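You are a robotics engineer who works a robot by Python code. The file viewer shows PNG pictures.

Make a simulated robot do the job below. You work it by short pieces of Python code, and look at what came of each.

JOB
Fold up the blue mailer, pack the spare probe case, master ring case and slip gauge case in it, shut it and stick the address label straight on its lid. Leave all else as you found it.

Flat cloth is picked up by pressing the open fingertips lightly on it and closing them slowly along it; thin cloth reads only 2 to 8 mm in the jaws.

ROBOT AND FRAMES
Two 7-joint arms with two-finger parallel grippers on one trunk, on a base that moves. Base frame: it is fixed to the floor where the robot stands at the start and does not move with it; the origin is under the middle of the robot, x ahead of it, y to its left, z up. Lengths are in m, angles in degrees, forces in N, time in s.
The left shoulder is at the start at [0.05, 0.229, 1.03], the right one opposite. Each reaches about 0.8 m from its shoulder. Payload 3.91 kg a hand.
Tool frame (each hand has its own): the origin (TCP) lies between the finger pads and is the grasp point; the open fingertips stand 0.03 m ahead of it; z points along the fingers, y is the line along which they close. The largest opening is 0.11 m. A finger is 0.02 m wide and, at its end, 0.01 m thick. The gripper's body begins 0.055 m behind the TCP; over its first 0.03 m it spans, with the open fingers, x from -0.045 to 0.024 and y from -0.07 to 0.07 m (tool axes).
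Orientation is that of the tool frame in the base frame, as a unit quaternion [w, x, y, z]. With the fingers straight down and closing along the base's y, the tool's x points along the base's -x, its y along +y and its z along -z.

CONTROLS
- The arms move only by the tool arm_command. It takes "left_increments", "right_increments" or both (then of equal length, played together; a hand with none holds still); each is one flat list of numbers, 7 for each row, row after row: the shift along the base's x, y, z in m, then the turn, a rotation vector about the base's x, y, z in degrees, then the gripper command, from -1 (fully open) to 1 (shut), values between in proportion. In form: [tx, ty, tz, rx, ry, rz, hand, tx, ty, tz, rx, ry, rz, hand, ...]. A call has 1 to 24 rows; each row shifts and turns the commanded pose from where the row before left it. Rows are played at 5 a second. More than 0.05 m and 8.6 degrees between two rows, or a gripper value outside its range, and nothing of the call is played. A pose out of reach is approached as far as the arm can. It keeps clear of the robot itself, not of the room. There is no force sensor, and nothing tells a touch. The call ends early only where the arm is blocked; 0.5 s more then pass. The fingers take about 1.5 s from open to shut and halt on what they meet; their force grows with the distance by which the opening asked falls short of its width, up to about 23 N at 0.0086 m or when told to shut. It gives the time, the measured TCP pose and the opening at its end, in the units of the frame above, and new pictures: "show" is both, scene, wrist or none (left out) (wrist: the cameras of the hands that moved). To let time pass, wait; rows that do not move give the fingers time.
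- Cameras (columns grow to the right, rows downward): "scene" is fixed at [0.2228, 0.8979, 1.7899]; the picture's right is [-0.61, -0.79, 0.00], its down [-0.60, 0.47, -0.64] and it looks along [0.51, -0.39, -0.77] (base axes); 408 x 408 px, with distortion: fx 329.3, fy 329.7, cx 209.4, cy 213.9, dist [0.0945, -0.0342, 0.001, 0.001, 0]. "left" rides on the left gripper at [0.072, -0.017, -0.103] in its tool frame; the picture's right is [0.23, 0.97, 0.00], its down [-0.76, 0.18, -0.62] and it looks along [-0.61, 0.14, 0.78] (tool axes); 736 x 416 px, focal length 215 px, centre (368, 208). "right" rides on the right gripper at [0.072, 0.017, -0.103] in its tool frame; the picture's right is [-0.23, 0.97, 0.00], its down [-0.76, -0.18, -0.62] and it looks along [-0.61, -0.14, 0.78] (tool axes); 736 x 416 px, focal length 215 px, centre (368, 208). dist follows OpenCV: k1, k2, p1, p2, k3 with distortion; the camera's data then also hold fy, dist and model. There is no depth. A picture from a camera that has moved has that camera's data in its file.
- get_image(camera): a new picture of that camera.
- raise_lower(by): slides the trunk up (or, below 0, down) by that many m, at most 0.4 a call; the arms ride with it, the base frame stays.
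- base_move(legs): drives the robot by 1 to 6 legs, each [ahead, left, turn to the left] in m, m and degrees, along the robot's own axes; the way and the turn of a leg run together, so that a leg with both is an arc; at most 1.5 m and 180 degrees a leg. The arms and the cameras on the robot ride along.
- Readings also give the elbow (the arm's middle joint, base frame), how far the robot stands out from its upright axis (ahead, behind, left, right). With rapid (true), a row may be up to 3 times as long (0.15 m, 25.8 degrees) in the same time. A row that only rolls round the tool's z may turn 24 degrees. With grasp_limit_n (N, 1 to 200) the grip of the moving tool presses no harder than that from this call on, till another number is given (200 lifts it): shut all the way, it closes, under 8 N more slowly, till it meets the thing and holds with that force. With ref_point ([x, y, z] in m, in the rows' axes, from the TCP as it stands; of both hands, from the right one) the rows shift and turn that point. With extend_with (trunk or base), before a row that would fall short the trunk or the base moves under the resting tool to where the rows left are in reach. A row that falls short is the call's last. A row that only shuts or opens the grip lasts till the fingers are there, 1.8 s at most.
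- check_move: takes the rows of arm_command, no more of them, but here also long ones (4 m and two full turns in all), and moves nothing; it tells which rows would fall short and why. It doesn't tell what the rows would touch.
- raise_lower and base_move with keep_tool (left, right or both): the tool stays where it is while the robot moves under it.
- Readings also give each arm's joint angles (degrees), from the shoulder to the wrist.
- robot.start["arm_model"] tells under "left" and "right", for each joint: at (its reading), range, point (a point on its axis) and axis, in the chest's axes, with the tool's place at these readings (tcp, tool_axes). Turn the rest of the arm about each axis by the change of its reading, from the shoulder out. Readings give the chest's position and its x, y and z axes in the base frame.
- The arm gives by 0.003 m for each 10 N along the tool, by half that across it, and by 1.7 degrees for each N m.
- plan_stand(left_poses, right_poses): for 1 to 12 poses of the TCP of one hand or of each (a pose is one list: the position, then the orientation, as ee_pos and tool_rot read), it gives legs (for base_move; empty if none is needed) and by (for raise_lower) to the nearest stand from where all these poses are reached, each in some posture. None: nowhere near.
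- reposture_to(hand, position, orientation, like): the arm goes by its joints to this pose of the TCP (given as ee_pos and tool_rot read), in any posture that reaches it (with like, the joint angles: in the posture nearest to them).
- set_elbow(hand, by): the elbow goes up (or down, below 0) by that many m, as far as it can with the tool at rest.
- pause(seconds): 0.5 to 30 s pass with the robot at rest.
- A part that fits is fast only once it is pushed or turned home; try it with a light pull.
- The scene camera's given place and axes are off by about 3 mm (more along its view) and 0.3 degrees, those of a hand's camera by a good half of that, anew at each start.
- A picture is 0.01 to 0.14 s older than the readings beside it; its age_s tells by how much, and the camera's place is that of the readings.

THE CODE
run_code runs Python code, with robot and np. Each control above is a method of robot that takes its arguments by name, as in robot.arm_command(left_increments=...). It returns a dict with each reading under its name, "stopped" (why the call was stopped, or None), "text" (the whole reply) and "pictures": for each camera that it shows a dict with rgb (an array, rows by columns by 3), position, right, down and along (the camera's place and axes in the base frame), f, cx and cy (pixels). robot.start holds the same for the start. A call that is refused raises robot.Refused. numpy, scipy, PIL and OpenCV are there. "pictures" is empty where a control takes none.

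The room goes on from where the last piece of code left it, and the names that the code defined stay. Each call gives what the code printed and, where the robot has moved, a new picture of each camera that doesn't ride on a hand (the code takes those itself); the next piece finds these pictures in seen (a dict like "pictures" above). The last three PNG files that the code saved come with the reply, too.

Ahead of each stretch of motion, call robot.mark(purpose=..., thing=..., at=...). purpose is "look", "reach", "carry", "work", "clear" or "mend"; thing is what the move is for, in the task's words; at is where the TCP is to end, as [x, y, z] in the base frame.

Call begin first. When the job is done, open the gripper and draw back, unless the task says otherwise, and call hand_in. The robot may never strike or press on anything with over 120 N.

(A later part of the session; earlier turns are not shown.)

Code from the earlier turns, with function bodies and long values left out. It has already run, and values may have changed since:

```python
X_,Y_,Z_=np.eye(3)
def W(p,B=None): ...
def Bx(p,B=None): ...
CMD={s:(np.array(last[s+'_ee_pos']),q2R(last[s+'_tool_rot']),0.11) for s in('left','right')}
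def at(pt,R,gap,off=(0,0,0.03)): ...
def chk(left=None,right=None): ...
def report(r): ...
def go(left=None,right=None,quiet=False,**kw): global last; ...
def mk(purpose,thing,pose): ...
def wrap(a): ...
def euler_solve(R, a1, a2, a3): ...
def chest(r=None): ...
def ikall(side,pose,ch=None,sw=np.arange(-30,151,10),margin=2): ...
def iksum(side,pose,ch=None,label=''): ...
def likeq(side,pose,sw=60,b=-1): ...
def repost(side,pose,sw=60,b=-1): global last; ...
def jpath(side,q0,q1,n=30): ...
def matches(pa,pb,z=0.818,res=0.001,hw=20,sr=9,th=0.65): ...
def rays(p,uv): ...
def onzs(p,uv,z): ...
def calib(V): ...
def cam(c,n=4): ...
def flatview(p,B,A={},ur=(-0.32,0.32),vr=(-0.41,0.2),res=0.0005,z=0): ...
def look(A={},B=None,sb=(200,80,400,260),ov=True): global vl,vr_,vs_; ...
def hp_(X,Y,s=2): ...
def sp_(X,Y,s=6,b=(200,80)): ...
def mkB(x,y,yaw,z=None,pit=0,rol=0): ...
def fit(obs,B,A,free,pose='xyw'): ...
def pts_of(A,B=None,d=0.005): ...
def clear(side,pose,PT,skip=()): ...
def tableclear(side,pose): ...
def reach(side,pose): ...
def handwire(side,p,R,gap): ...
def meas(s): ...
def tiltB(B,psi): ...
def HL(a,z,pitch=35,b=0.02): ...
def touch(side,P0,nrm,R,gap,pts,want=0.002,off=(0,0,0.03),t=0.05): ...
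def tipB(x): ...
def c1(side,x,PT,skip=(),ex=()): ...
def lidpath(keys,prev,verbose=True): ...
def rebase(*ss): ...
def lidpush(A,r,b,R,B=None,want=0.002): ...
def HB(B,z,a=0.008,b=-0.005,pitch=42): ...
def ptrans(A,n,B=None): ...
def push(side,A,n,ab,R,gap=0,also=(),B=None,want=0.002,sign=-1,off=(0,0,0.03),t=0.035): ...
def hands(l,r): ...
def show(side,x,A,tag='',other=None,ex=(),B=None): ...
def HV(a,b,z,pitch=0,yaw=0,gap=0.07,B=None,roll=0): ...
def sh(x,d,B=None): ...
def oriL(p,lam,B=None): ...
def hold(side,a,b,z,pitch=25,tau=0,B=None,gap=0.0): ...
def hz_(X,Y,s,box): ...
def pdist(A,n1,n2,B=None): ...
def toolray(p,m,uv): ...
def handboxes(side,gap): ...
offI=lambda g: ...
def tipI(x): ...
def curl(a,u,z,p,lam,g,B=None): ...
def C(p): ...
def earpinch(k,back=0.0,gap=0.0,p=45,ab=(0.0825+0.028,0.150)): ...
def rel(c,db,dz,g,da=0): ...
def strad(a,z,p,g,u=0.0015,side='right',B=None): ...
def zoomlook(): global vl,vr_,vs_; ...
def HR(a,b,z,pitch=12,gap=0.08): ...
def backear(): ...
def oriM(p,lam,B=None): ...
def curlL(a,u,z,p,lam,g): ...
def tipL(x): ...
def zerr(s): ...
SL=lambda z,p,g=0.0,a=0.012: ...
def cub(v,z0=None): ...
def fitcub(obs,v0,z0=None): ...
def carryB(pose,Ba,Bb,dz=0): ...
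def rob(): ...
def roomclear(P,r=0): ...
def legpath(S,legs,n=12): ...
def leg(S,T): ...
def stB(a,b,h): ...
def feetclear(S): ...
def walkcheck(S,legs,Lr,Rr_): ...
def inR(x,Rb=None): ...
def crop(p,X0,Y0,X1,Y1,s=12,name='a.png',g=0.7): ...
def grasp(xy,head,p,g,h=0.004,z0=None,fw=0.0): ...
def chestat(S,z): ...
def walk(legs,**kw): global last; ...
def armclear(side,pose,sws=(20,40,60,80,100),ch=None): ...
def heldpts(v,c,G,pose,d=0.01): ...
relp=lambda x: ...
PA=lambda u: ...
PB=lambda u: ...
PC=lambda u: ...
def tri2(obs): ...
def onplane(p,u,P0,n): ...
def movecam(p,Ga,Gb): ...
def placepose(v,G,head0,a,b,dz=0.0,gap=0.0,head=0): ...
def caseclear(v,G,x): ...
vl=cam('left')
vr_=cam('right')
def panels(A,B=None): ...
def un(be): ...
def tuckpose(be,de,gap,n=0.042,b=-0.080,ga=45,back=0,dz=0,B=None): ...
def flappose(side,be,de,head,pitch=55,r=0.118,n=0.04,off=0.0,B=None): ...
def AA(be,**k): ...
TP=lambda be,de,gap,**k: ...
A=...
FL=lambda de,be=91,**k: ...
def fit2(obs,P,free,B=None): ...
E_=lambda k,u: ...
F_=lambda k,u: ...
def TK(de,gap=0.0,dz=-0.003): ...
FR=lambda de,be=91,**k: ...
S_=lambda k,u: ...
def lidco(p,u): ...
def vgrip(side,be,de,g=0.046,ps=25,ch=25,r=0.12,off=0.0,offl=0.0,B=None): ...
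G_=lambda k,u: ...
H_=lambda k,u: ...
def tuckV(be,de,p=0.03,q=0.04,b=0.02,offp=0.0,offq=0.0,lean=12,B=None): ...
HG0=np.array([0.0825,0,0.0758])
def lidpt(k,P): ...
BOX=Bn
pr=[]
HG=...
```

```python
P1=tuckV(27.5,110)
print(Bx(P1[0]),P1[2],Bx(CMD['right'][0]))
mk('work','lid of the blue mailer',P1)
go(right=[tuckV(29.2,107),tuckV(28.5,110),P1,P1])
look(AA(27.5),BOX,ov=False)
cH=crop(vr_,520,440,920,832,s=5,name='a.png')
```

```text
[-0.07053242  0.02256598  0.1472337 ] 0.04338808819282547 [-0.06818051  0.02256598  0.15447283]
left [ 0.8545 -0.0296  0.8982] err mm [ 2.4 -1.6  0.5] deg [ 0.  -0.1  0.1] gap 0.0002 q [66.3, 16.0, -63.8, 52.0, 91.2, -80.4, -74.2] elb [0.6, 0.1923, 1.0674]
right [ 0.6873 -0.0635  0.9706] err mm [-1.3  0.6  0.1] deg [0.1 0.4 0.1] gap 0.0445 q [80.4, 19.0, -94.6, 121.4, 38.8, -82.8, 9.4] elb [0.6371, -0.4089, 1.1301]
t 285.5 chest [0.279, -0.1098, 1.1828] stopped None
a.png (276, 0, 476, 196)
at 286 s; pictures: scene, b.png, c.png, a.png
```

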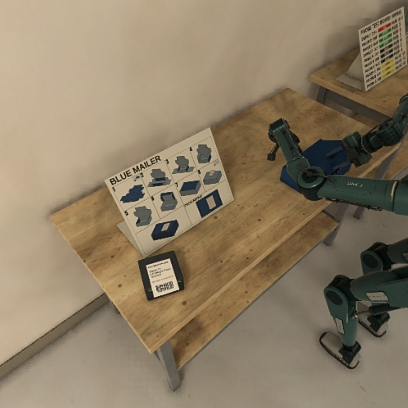

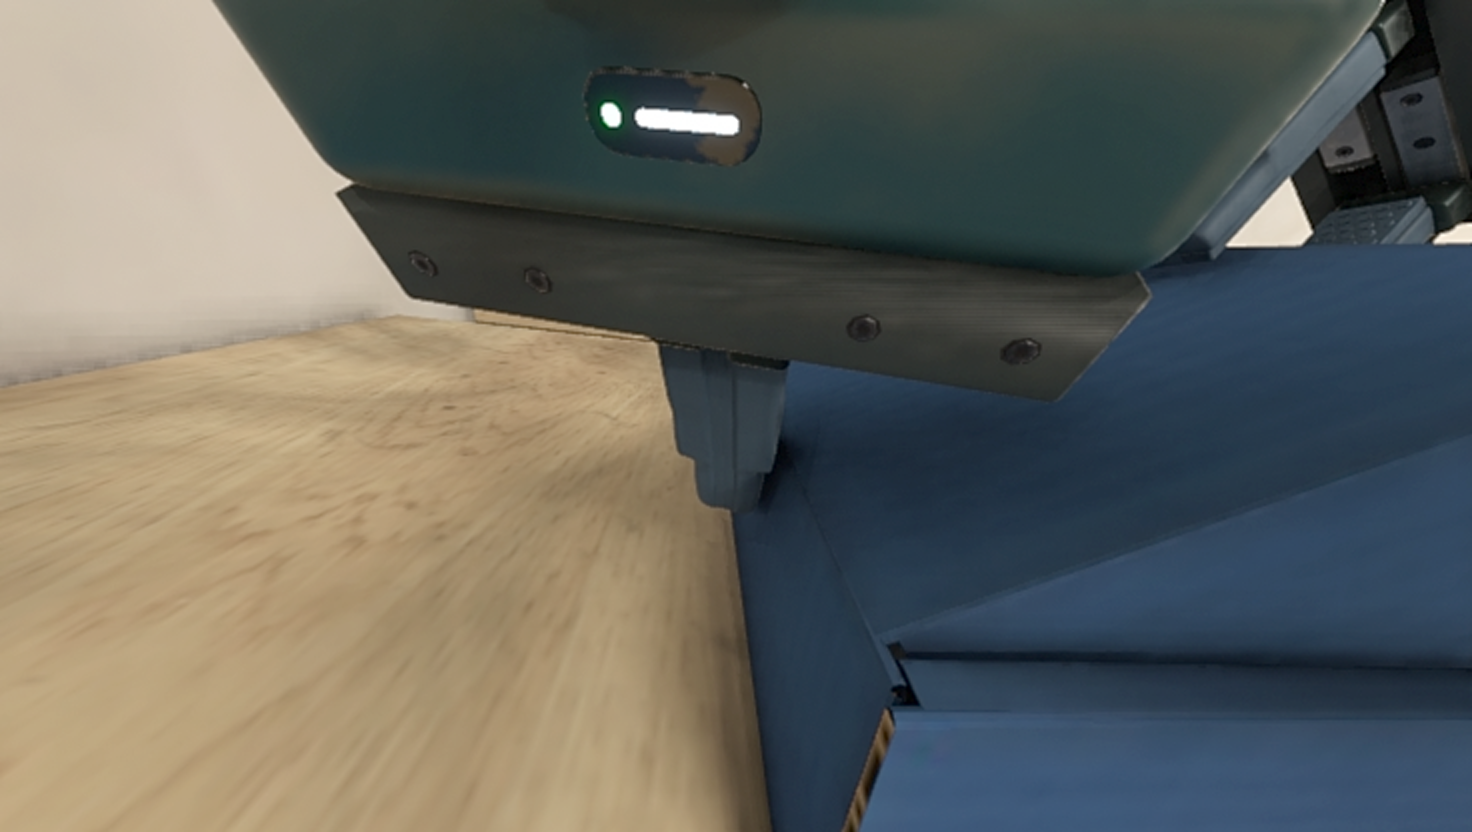

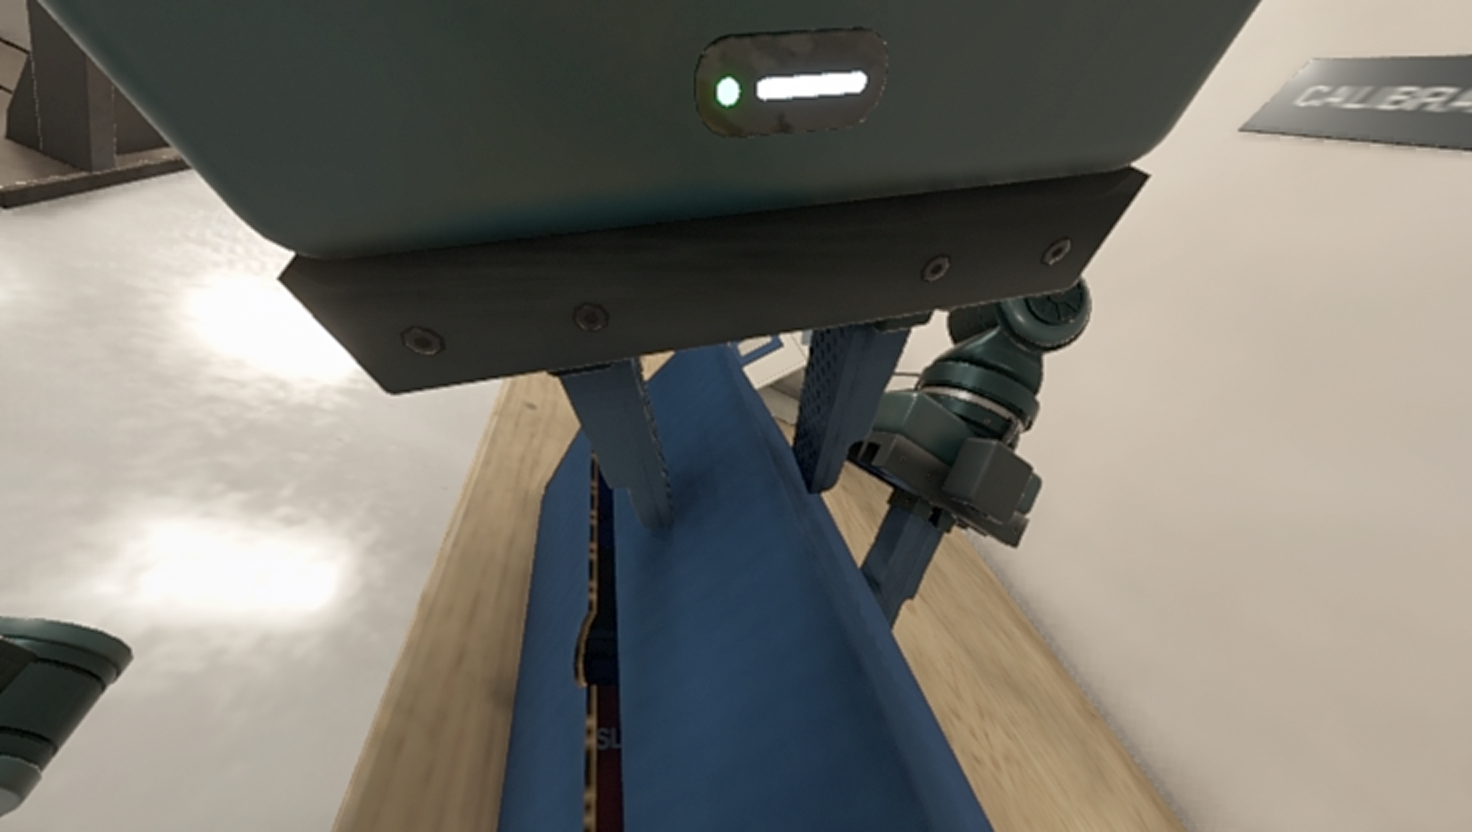

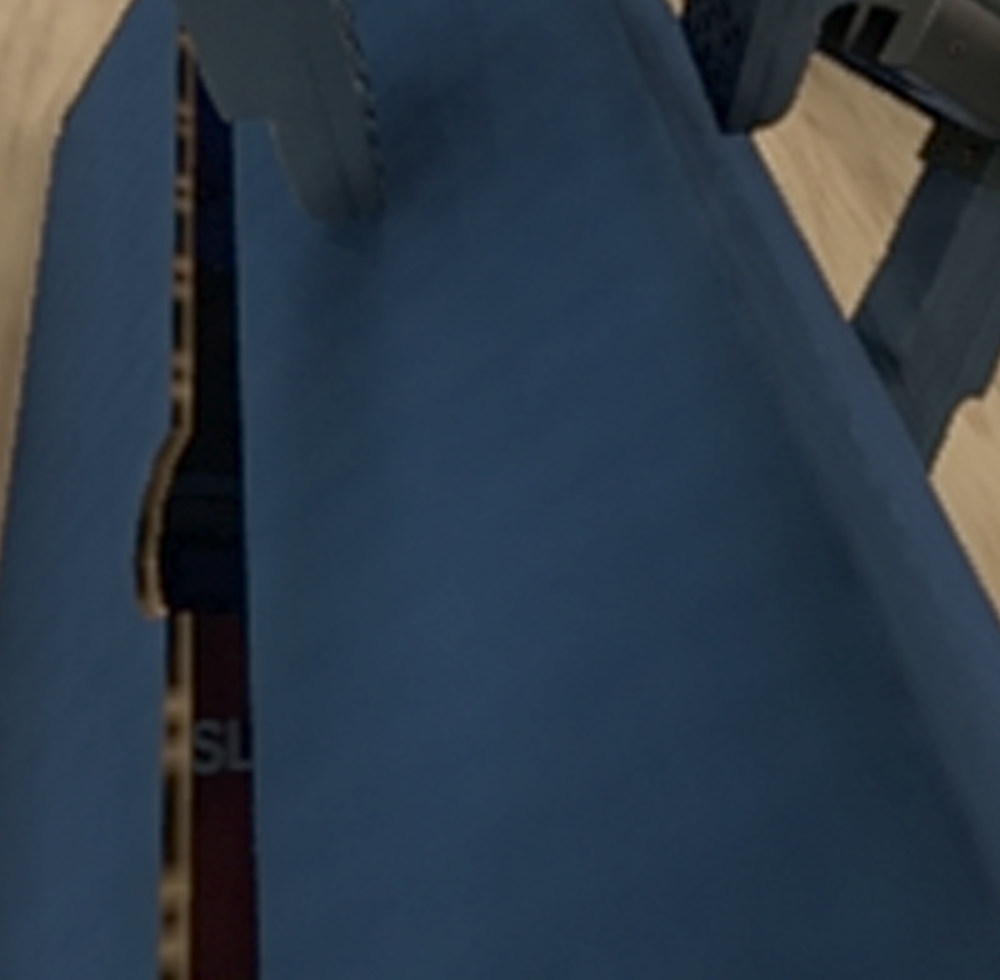

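```python
P2=tuckV(19.5,105)
for be,de in[(25,110),(22.5,109),(19.5,105),(18,103)]:
    show('right',tuckV(be,de),AA(be,tuck=de-5),str(be))
mk('work','lid of the blue mailer',P2)
go(right=[tuckV(26,110),tuckV(24,110),tuckV(22.5,109),tuckV(21,107),P2,P2])
look(AA(19.5),BOX,ov=False)
cH=crop(vr_,480,340,920,832,s=4,name='a.png')
```

```text
25 [-0.054  0.029  0.118] g0.043 | fing tuck:tip+ -1 | body lid:body 57 | rch 0.33 tbl 0.098 hand 0.078
22.5 [-0.056  0.029  0.113] g0.044 | fing tuck:tip+ -1 | body lid:body 57 | rch 0.33 tbl 0.091 hand 0.080
19.5 [-0.059  0.029  0.106] g0.046 | fing tuck:tip+ -1 | body lid:body 58 | rch 0.33 tbl 0.084 hand 0.083
18 [-0.061  0.029  0.102] g0.047 | fing tuck:tip+ -1 | body lid:body 59 | rch 0.33 tbl 0.080 hand 0.084
left [ 0.8546 -0.0296  0.8982] err mm [ 2.5 -1.6  0.5] deg [ 0.  -0.1  0.1] gap 0.0002 q [66.3, 16.0, -63.8, 52.0, 91.2, -80.5, -74.3] elb [0.6, 0.1923, 1.0674]
right [ 0.6778 -0.0657  0.9519] err mm [-1.9 -0.9  1.4] deg [-0.   0.1 -0.1] gap 0.046 q [78.6, 17.8, -99.8, 123.1, 29.2, -84.3, 14.1] elb [0.6377, -0.4046, 1.118]
t 286.9 chest [0.2792, -0.1099, 1.1828] stopped None
a.png (276, 0, 496, 246)
at 287 s; pictures: scene, b.png, c.png, a.png
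```

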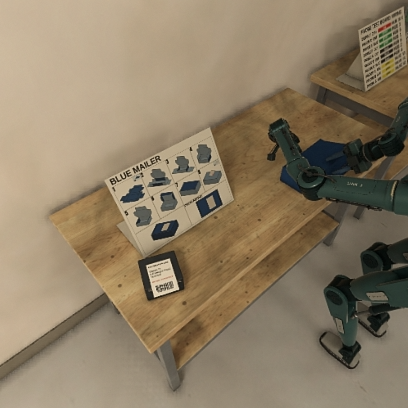

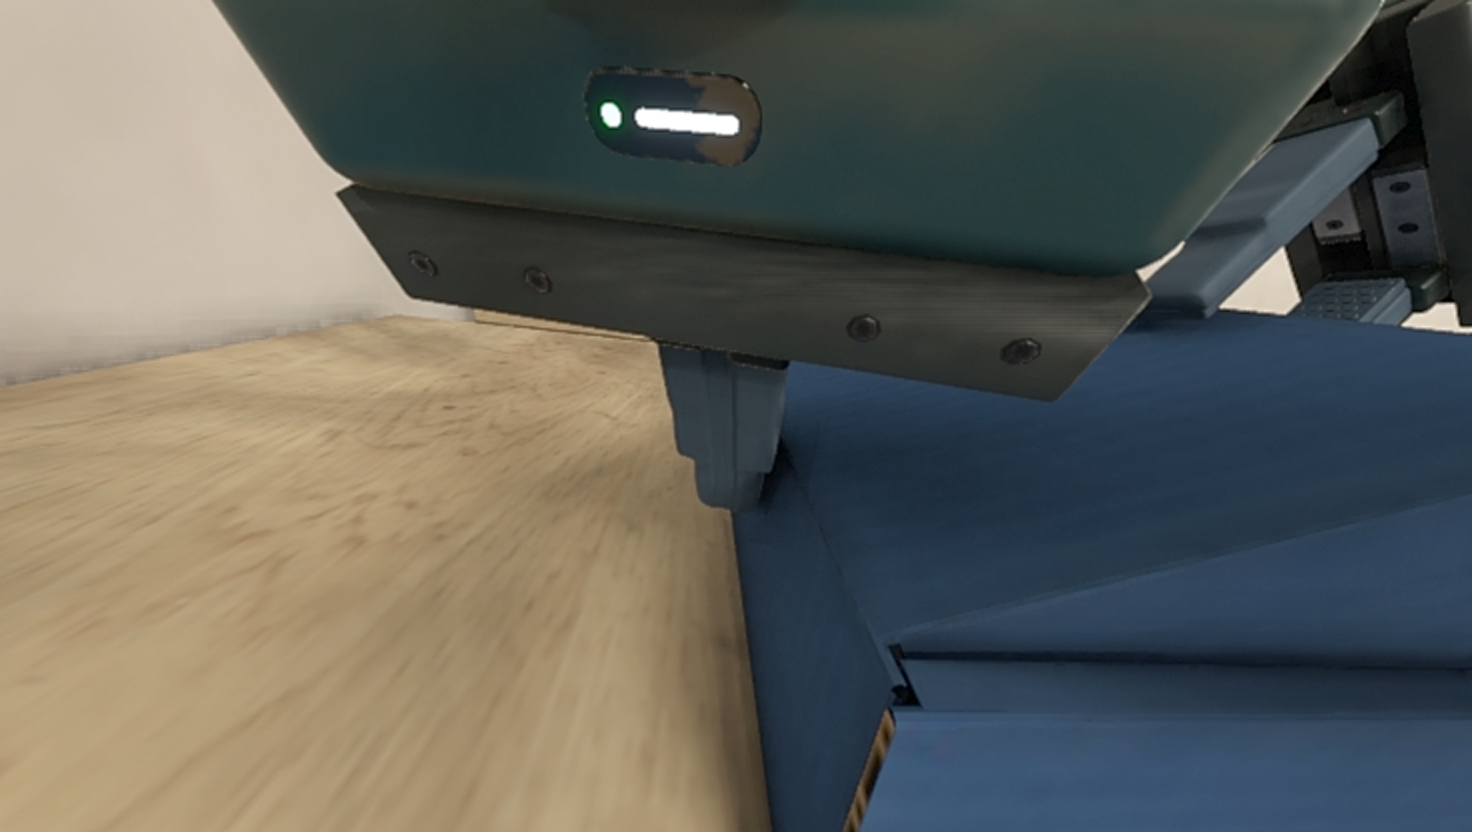

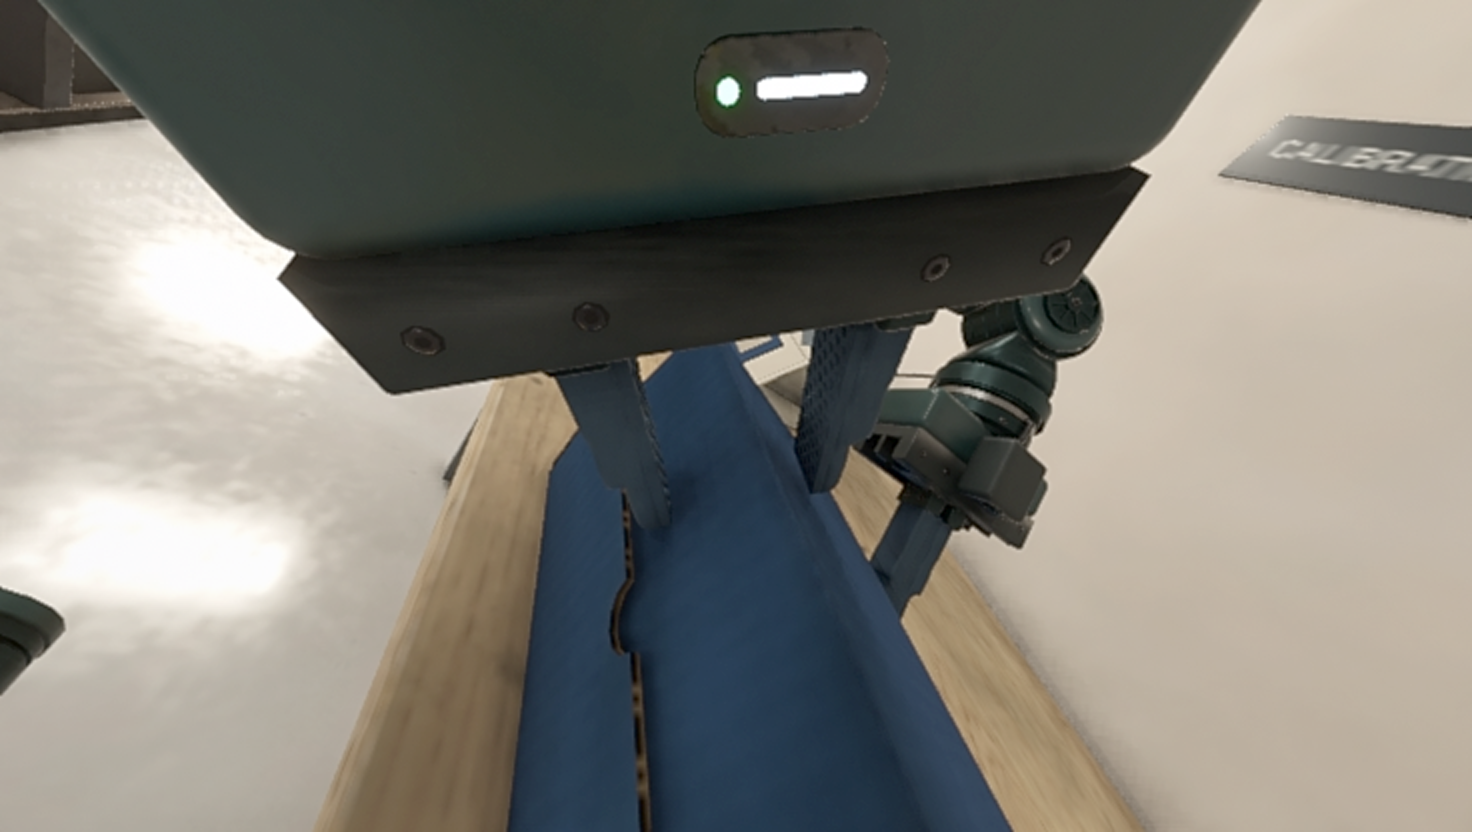

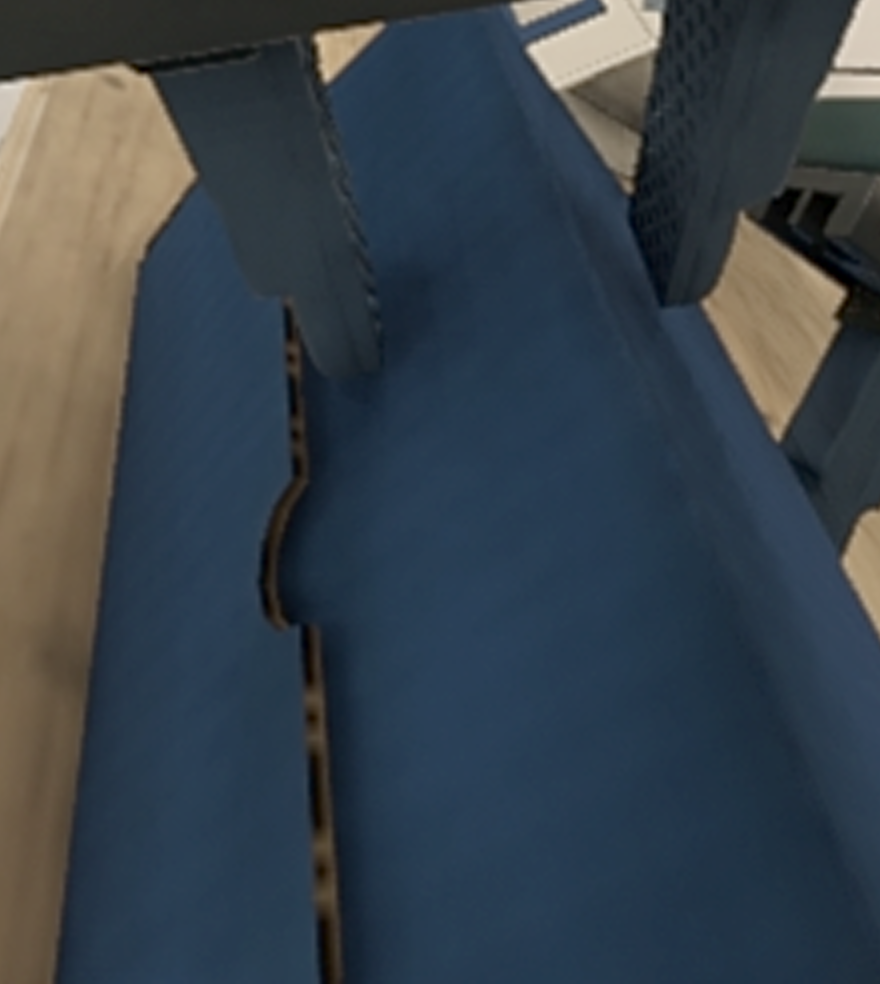

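```python
def lidP(be,tau,g=0.05,p=0.03,b=0.02,lean=12,B=None,dz=0):
    B=B or BOX;u,nn=un(be);P=HG+(0.158-p)*u+b*Y_-0.0015*nn+dz*Z_;t=np.radians(tau);y=np.array([-np.cos(t),0,-np.sin(t)])
    z0=np.cross(-Y_,y);l=np.radians(lean);z=np.cos(l)*z0+np.sin(l)*Y_
    return at(W(P+g/2*y,B),B['R']@np.stack([np.cross(y,z),y,z],1),g,(0.009,0,0.03))
path=[lidP(19,38,0.047),lidP(18,32,0.049),lidP(16.5,26,0.051),lidP(14,22,0.052),lidP(11,20,0.052),lidP(8,19,0.052),lidP(5.5,18,0.052)]
for x,be in zip(path,[19,18,16.5,14,11,8,5.5]): show('right',x,AA(be,tuck=90+be*0.6),str(be))
chk(right=path+[lidP(2,18,0.052),lidP(-1,18,0.052)])
```

```text
19 [-0.062  0.029  0.106] g0.047 | fing tuck:tip+ 3 | body lid:body 60 | rch 0.33 tbl 0.086 hand 0.082
18 [-0.064  0.029  0.105] g0.049 | fing tuck:tip+ 8 | body lid:body 64 | rch 0.34 tbl 0.087 hand 0.082
16.5 [-0.067  0.029  0.104] g0.051 | fing lid:tip- 8 | body lid:body 67 | rch 0.35 tbl 0.089 hand 0.083
14 [-0.07   0.029  0.1  ] g0.052 | fing lid:tip- 8 | body lid:body 70 | rch 0.36 tbl 0.087 hand 0.085
11 [-0.072  0.029  0.095] g0.052 | fing lid:tip- 8 | body lid:body 73 | rch 0.37 tbl 0.082 hand 0.088
8 [-0.073  0.029  0.088] g0.052 | fing lid:tip- 8 | body lid:body 75 | rch 0.37 tbl 0.077 hand 0.091
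5.5 [-0.074  0.029  0.083] g0.052 | fing lid:tip- 8 | body lid:body 77 | rch 0.37 tbl 0.072 hand 0.092
every row is in reach
at 287 s; pictures: scene
```

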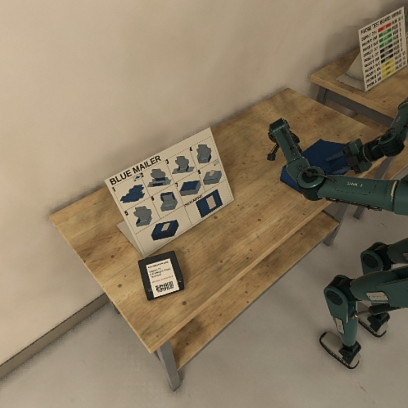

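```python
mk('work','lid of the blue mailer',path[-1])
go(right=path)
look(AA(5.5),BOX,ov=False)
```

```text
left [ 0.8544 -0.0297  0.898 ] err mm [ 2.3 -1.7  0.3] deg [-0.2  0.1 -0. ] gap 0.0002 q [66.2, 16.0, -63.8, 52.0, 91.2, -80.5, -74.3] elb [0.6, 0.1923, 1.0674]
right [ 0.6767 -0.0641  0.9356] err mm [0.4 1.  1.1] deg [ 0.1 -0.2 -0.2] gap 0.0522 q [77.4, 19.1, -91.0, 112.6, 58.7, -78.1, 1.2] elb [0.6335, -0.4086, 1.1192]
t 288.7 chest [0.2792, -0.1098, 1.1828] stopped None
at 289 s; pictures: scene, a.png, b.png, c.png
```

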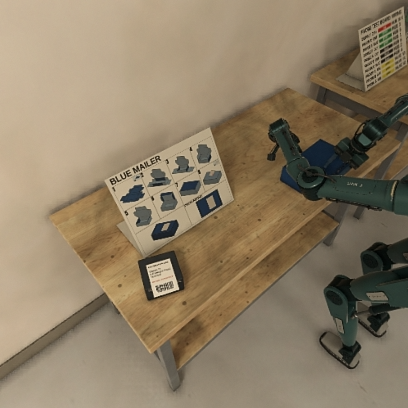

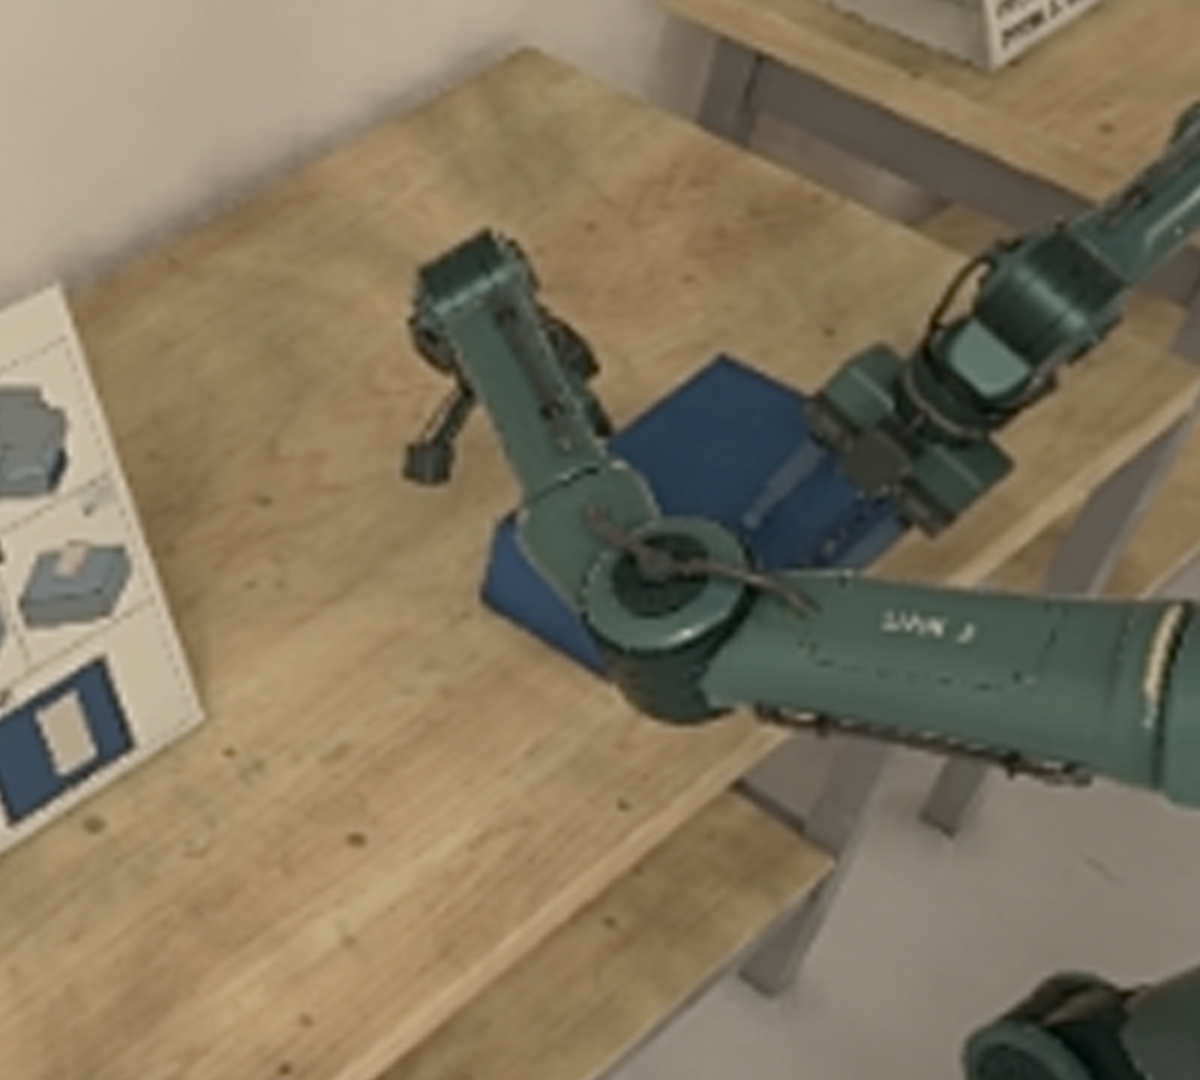

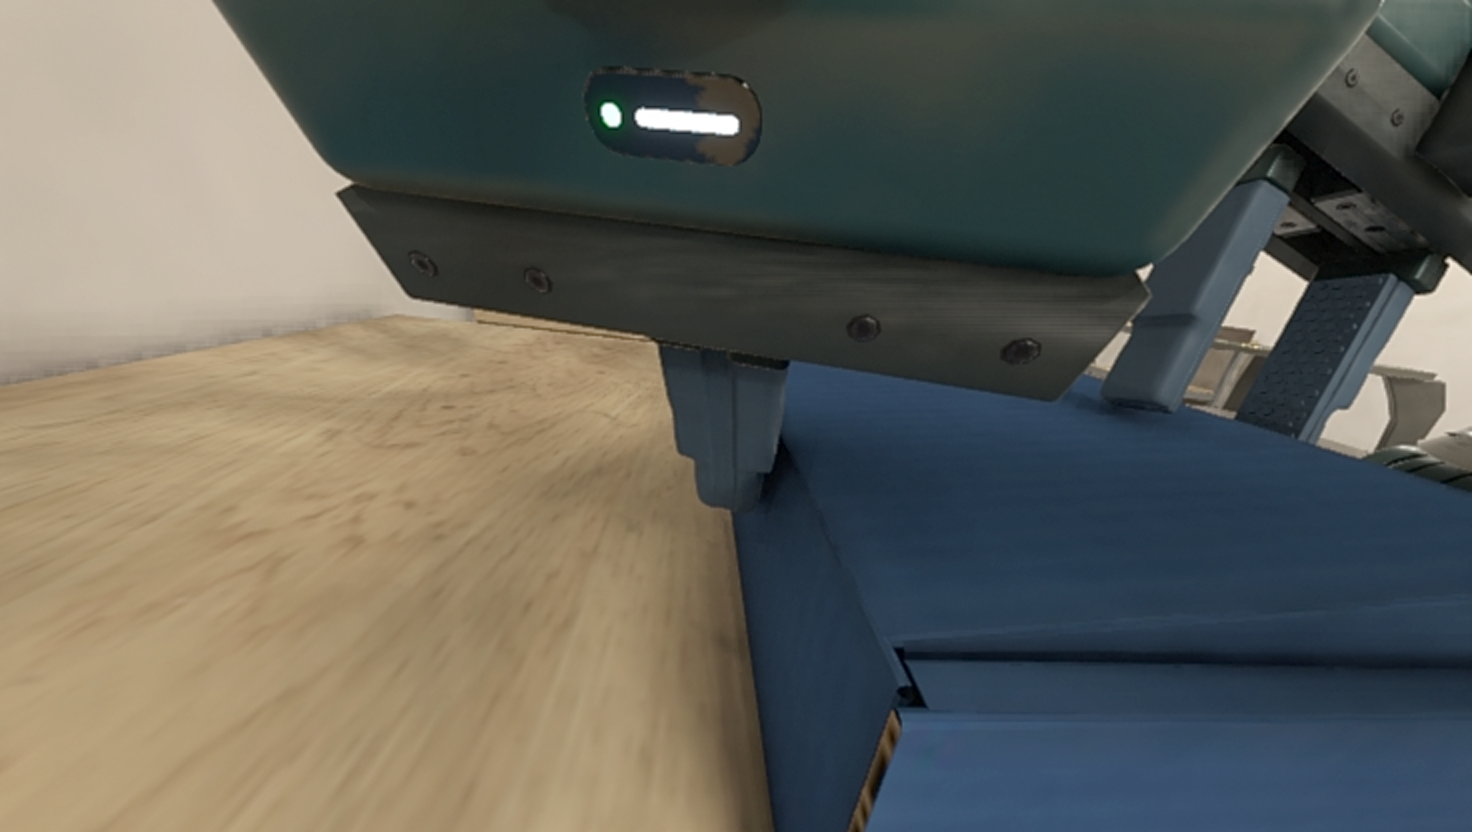

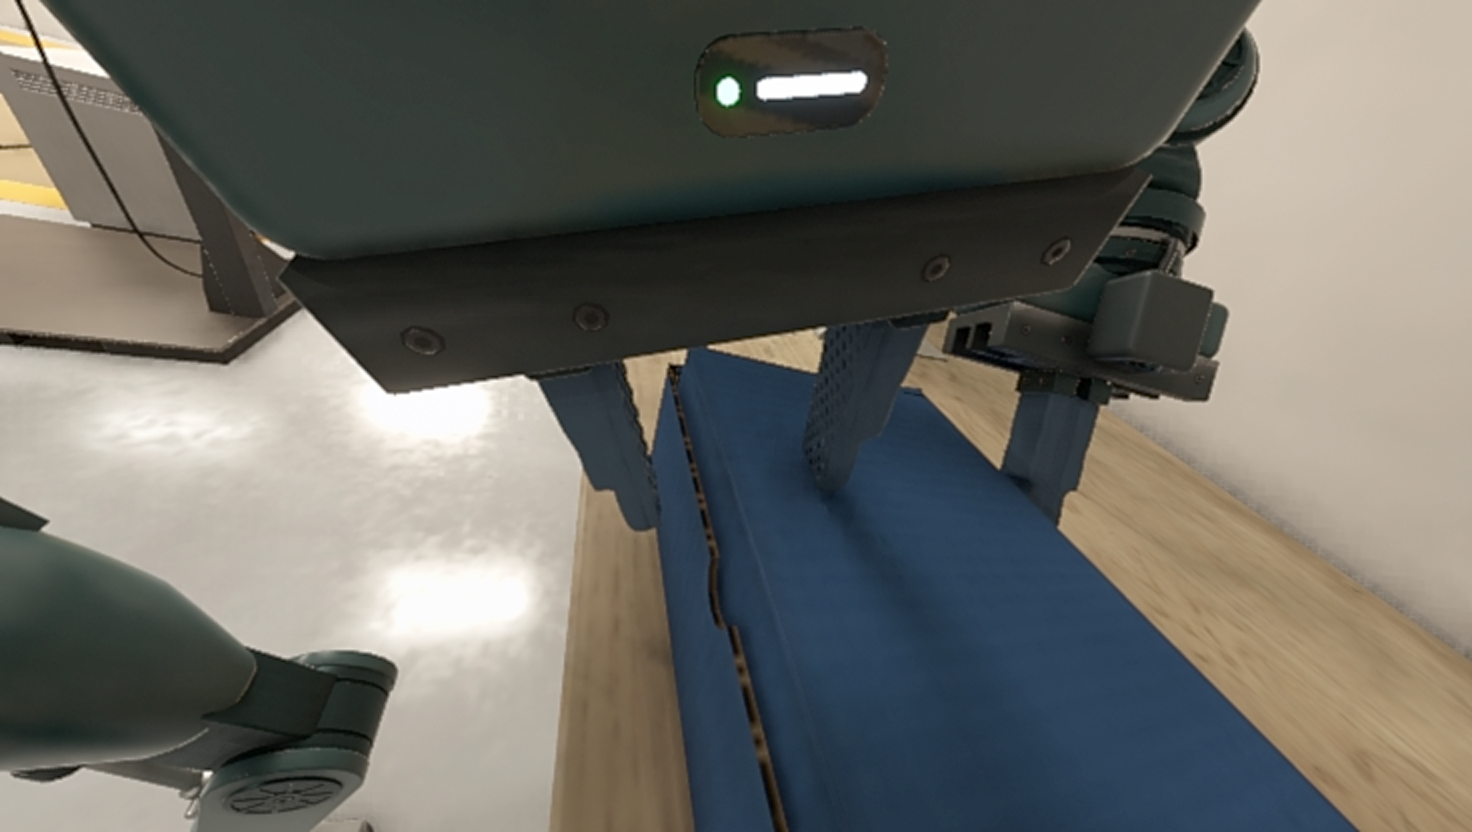

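```python
P3=lidP(-1.5,18,0.052)
mk('work','lid of the blue mailer',P3)
go(right=[lidP(3,18,0.052),lidP(1,18,0.052),lidP(-0.5,18,0.052),P3,P3])
look(AA(0),BOX,ov=False)
```

```text
left [ 0.8544 -0.0297  0.898 ] err mm [ 2.3 -1.7  0.3] deg [-0.2  0.1 -0. ] gap 0.0002 q [66.2, 16.0, -63.8, 52.0, 91.2, -80.5, -74.3] elb [0.6, 0.1923, 1.0674]
right [ 0.6768 -0.065   0.9195] err mm [1.3 0.2 0.6] deg [ 0.1 -0.1 -0.2] gap 0.052 q [75.8, 19.1, -92.3, 112.2, 56.5, -76.9, 1.4] elb [0.6307, -0.4115, 1.1066]
t 289.8 chest [0.2792, -0.1098, 1.1828] stopped None
at 290 s; pictures: scene, a.png, b.png, c.png
```

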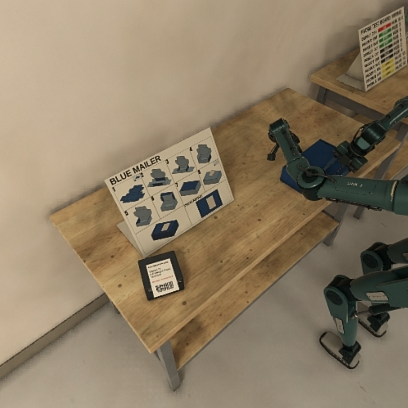

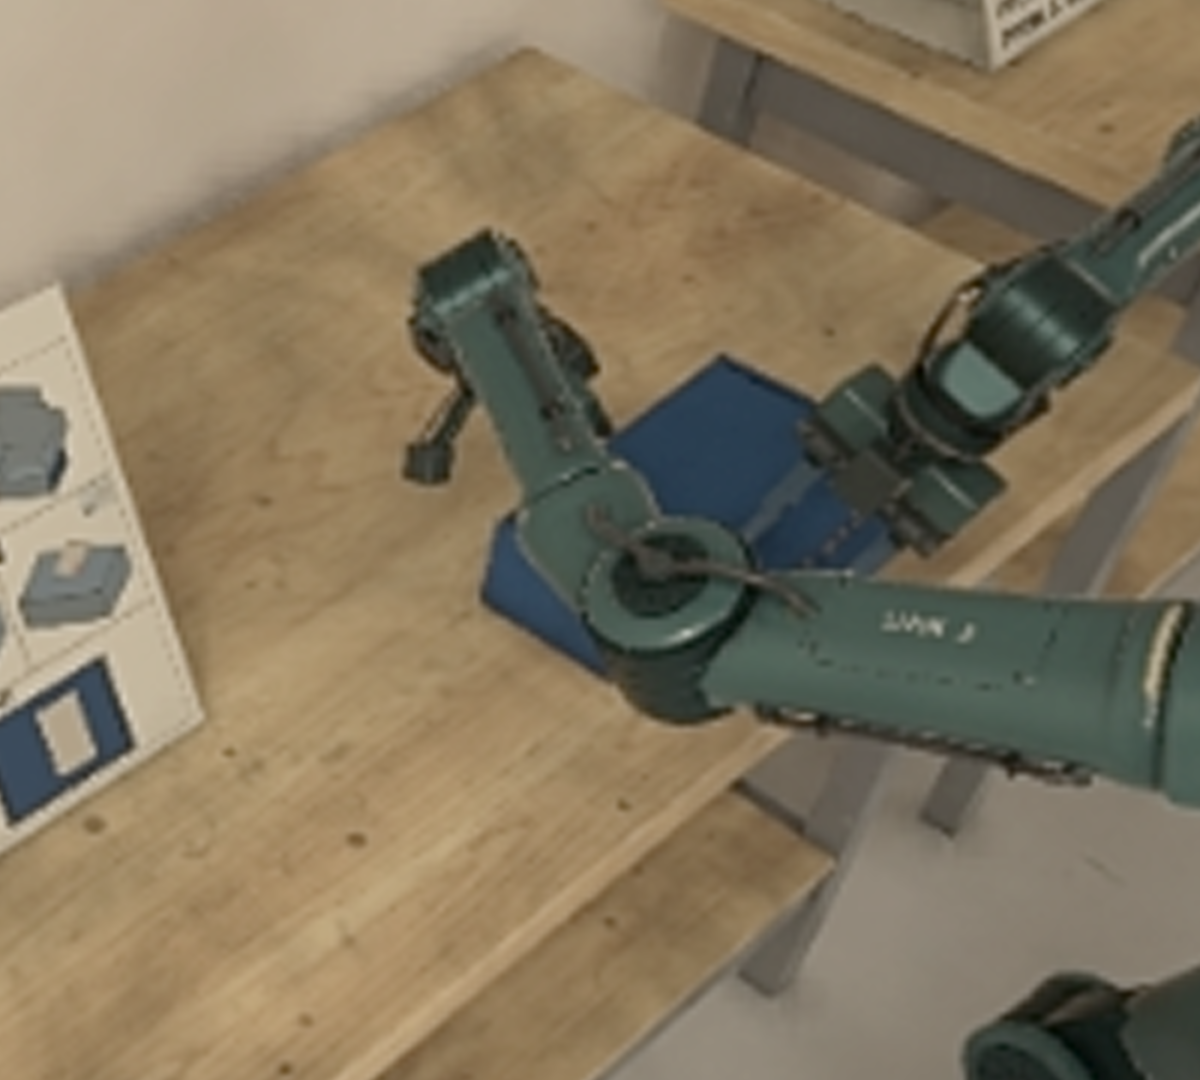

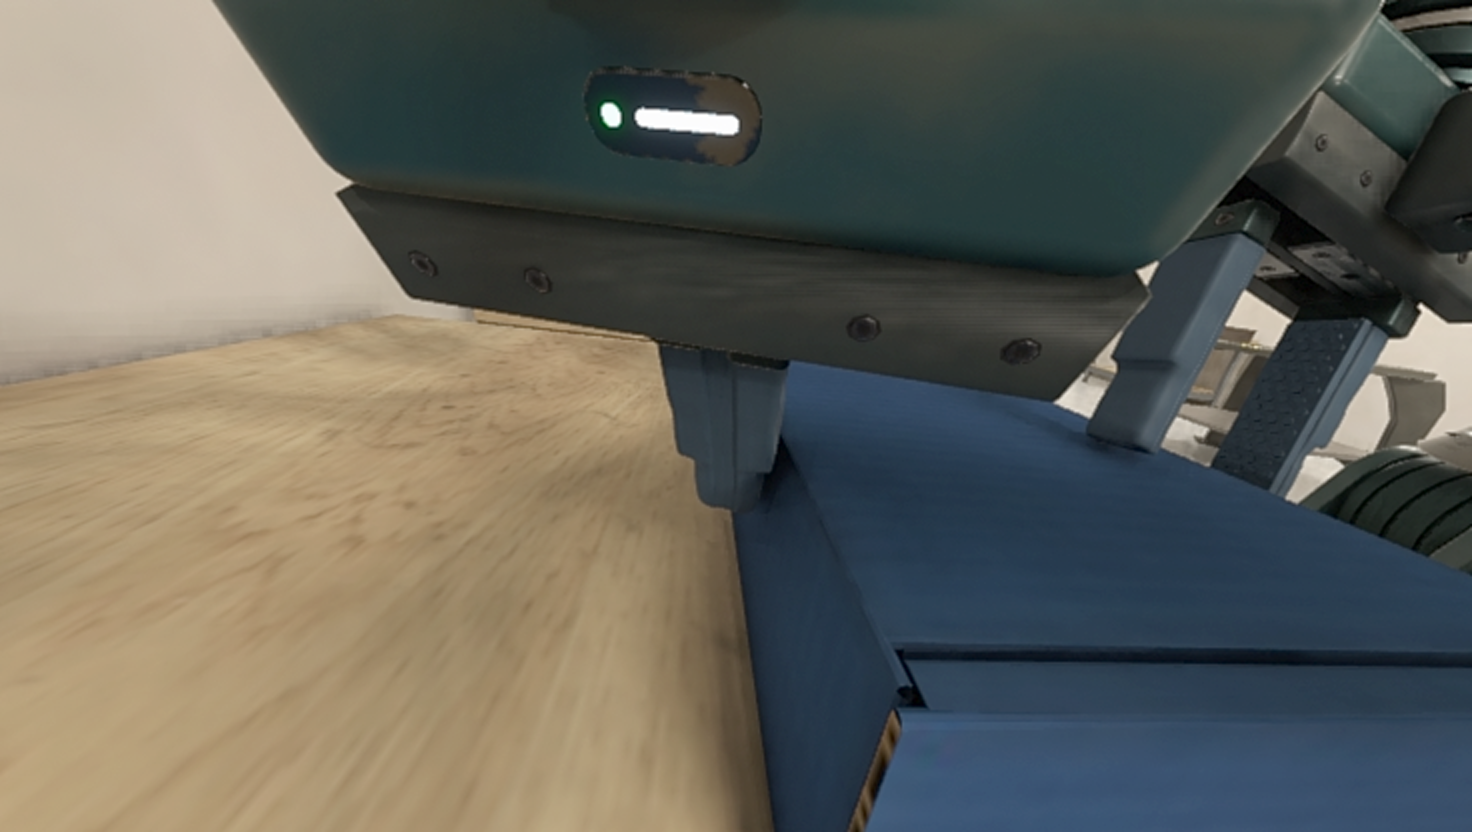

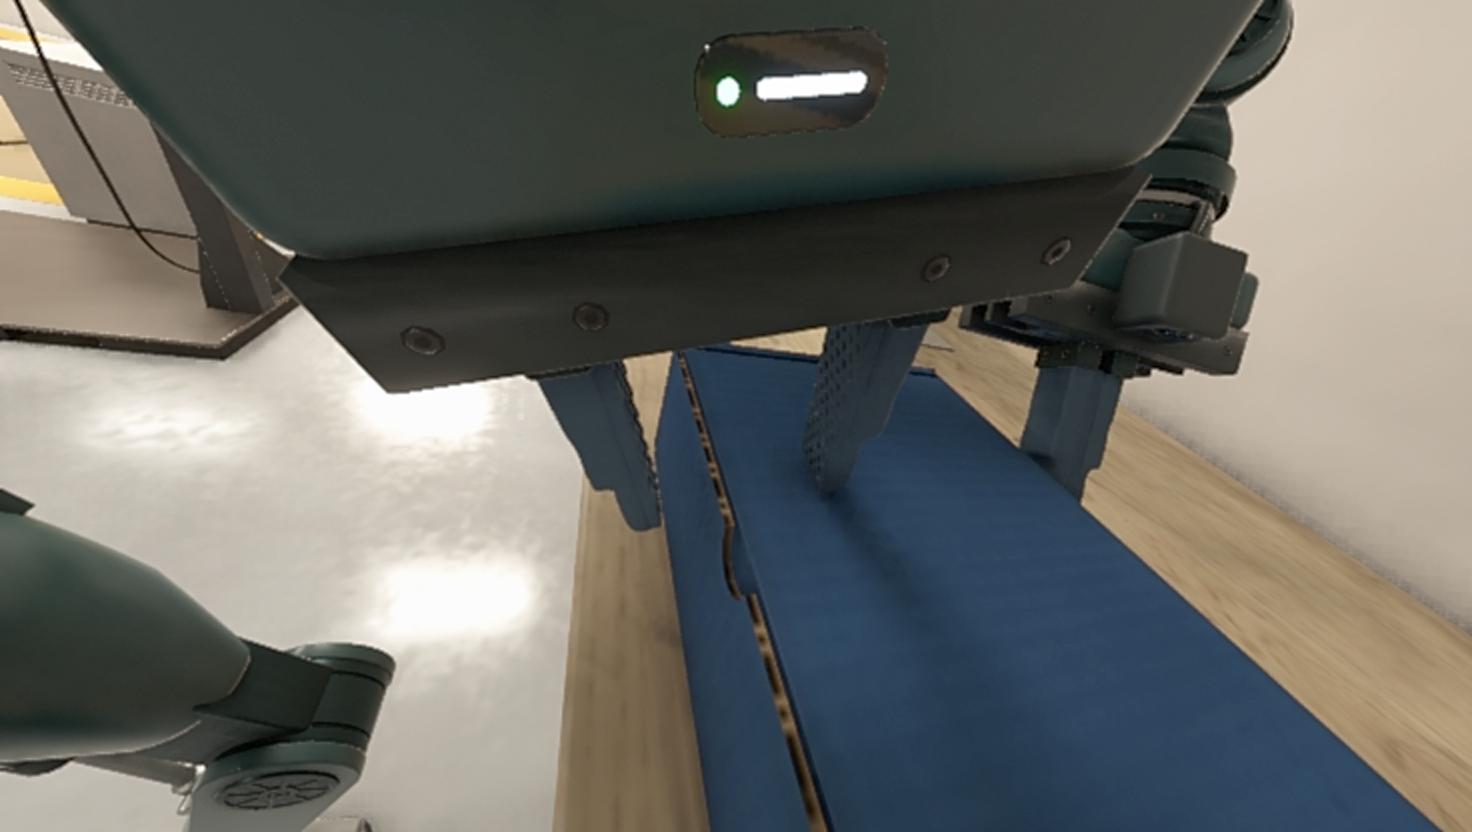

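```python
c1_=crop(vl,840,580,1472,832,s=4,name='a.png',g=0.55)
c2_=crop(vr_,640,320,960,832,s=4,name='b.png',g=0.55)
print(Bx(vr_['position']),Bx(vl['position']))
```

```text
a.png (0, 0, 316, 126)
b.png (256, 0, 416, 256)
[-0.12710169 -0.0699628   0.17177233] [0.11071638 0.16375817 0.12467234]
at 290 s; pictures: a.png, b.png
```

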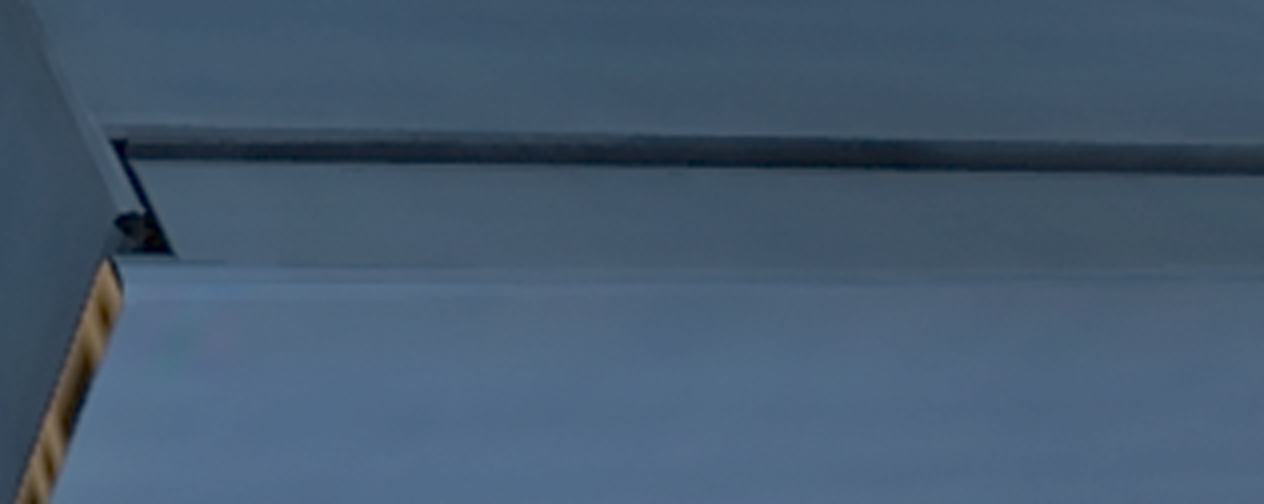

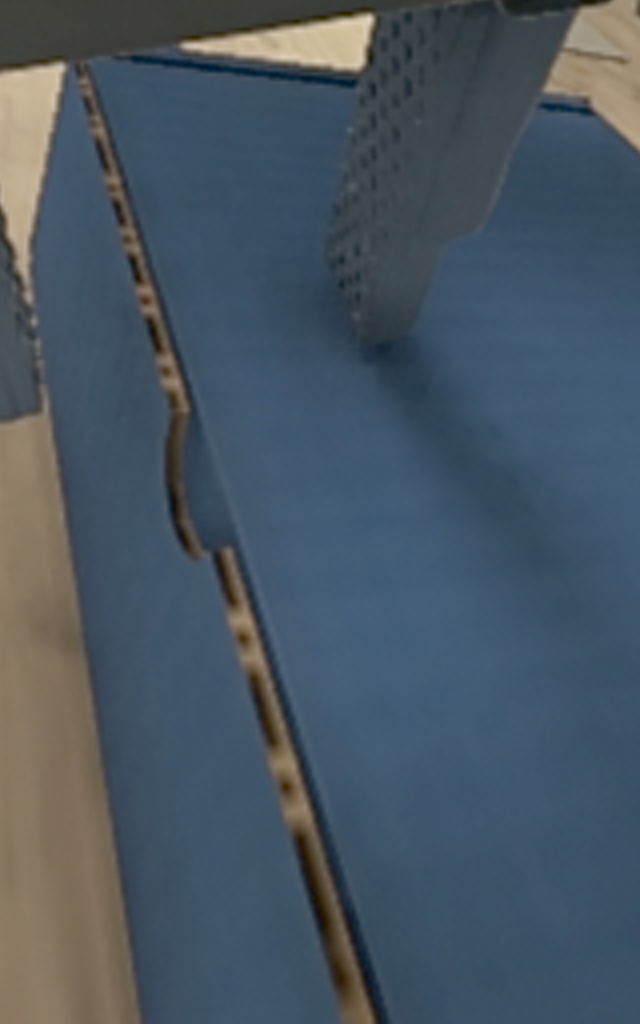

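```python
P3=lidP(-2.7,18,0.052)
mk('work','lid of the blue mailer',P3)
go(right=[P3,P3])
look(AA(0),BOX,ov=False)
c2_=crop(vr_,640,320,960,832,s=4,name='a.png',g=0.55)
```

```text
left [ 0.8544 -0.0297  0.898 ] err mm [ 2.3 -1.7  0.3] deg [-0.2  0.1 -0. ] gap 0.0002 q [66.3, 16.0, -63.8, 52.0, 91.2, -80.5, -74.3] elb [0.6, 0.1923, 1.0674]
right [ 0.675  -0.0652  0.9176] err mm [-0.6 -0.   1.4] deg [ 0.1 -0.2 -0.2] gap 0.052 q [75.5, 19.1, -92.5, 112.0, 56.2, -76.7, 1.4] elb [0.6282, -0.4093, 1.1063]
t 290.4 chest [0.2793, -0.1098, 1.1828] stopped None
a.png (256, 0, 416, 256)
at 290 s; pictures: scene, b.png, c.png, a.png
```

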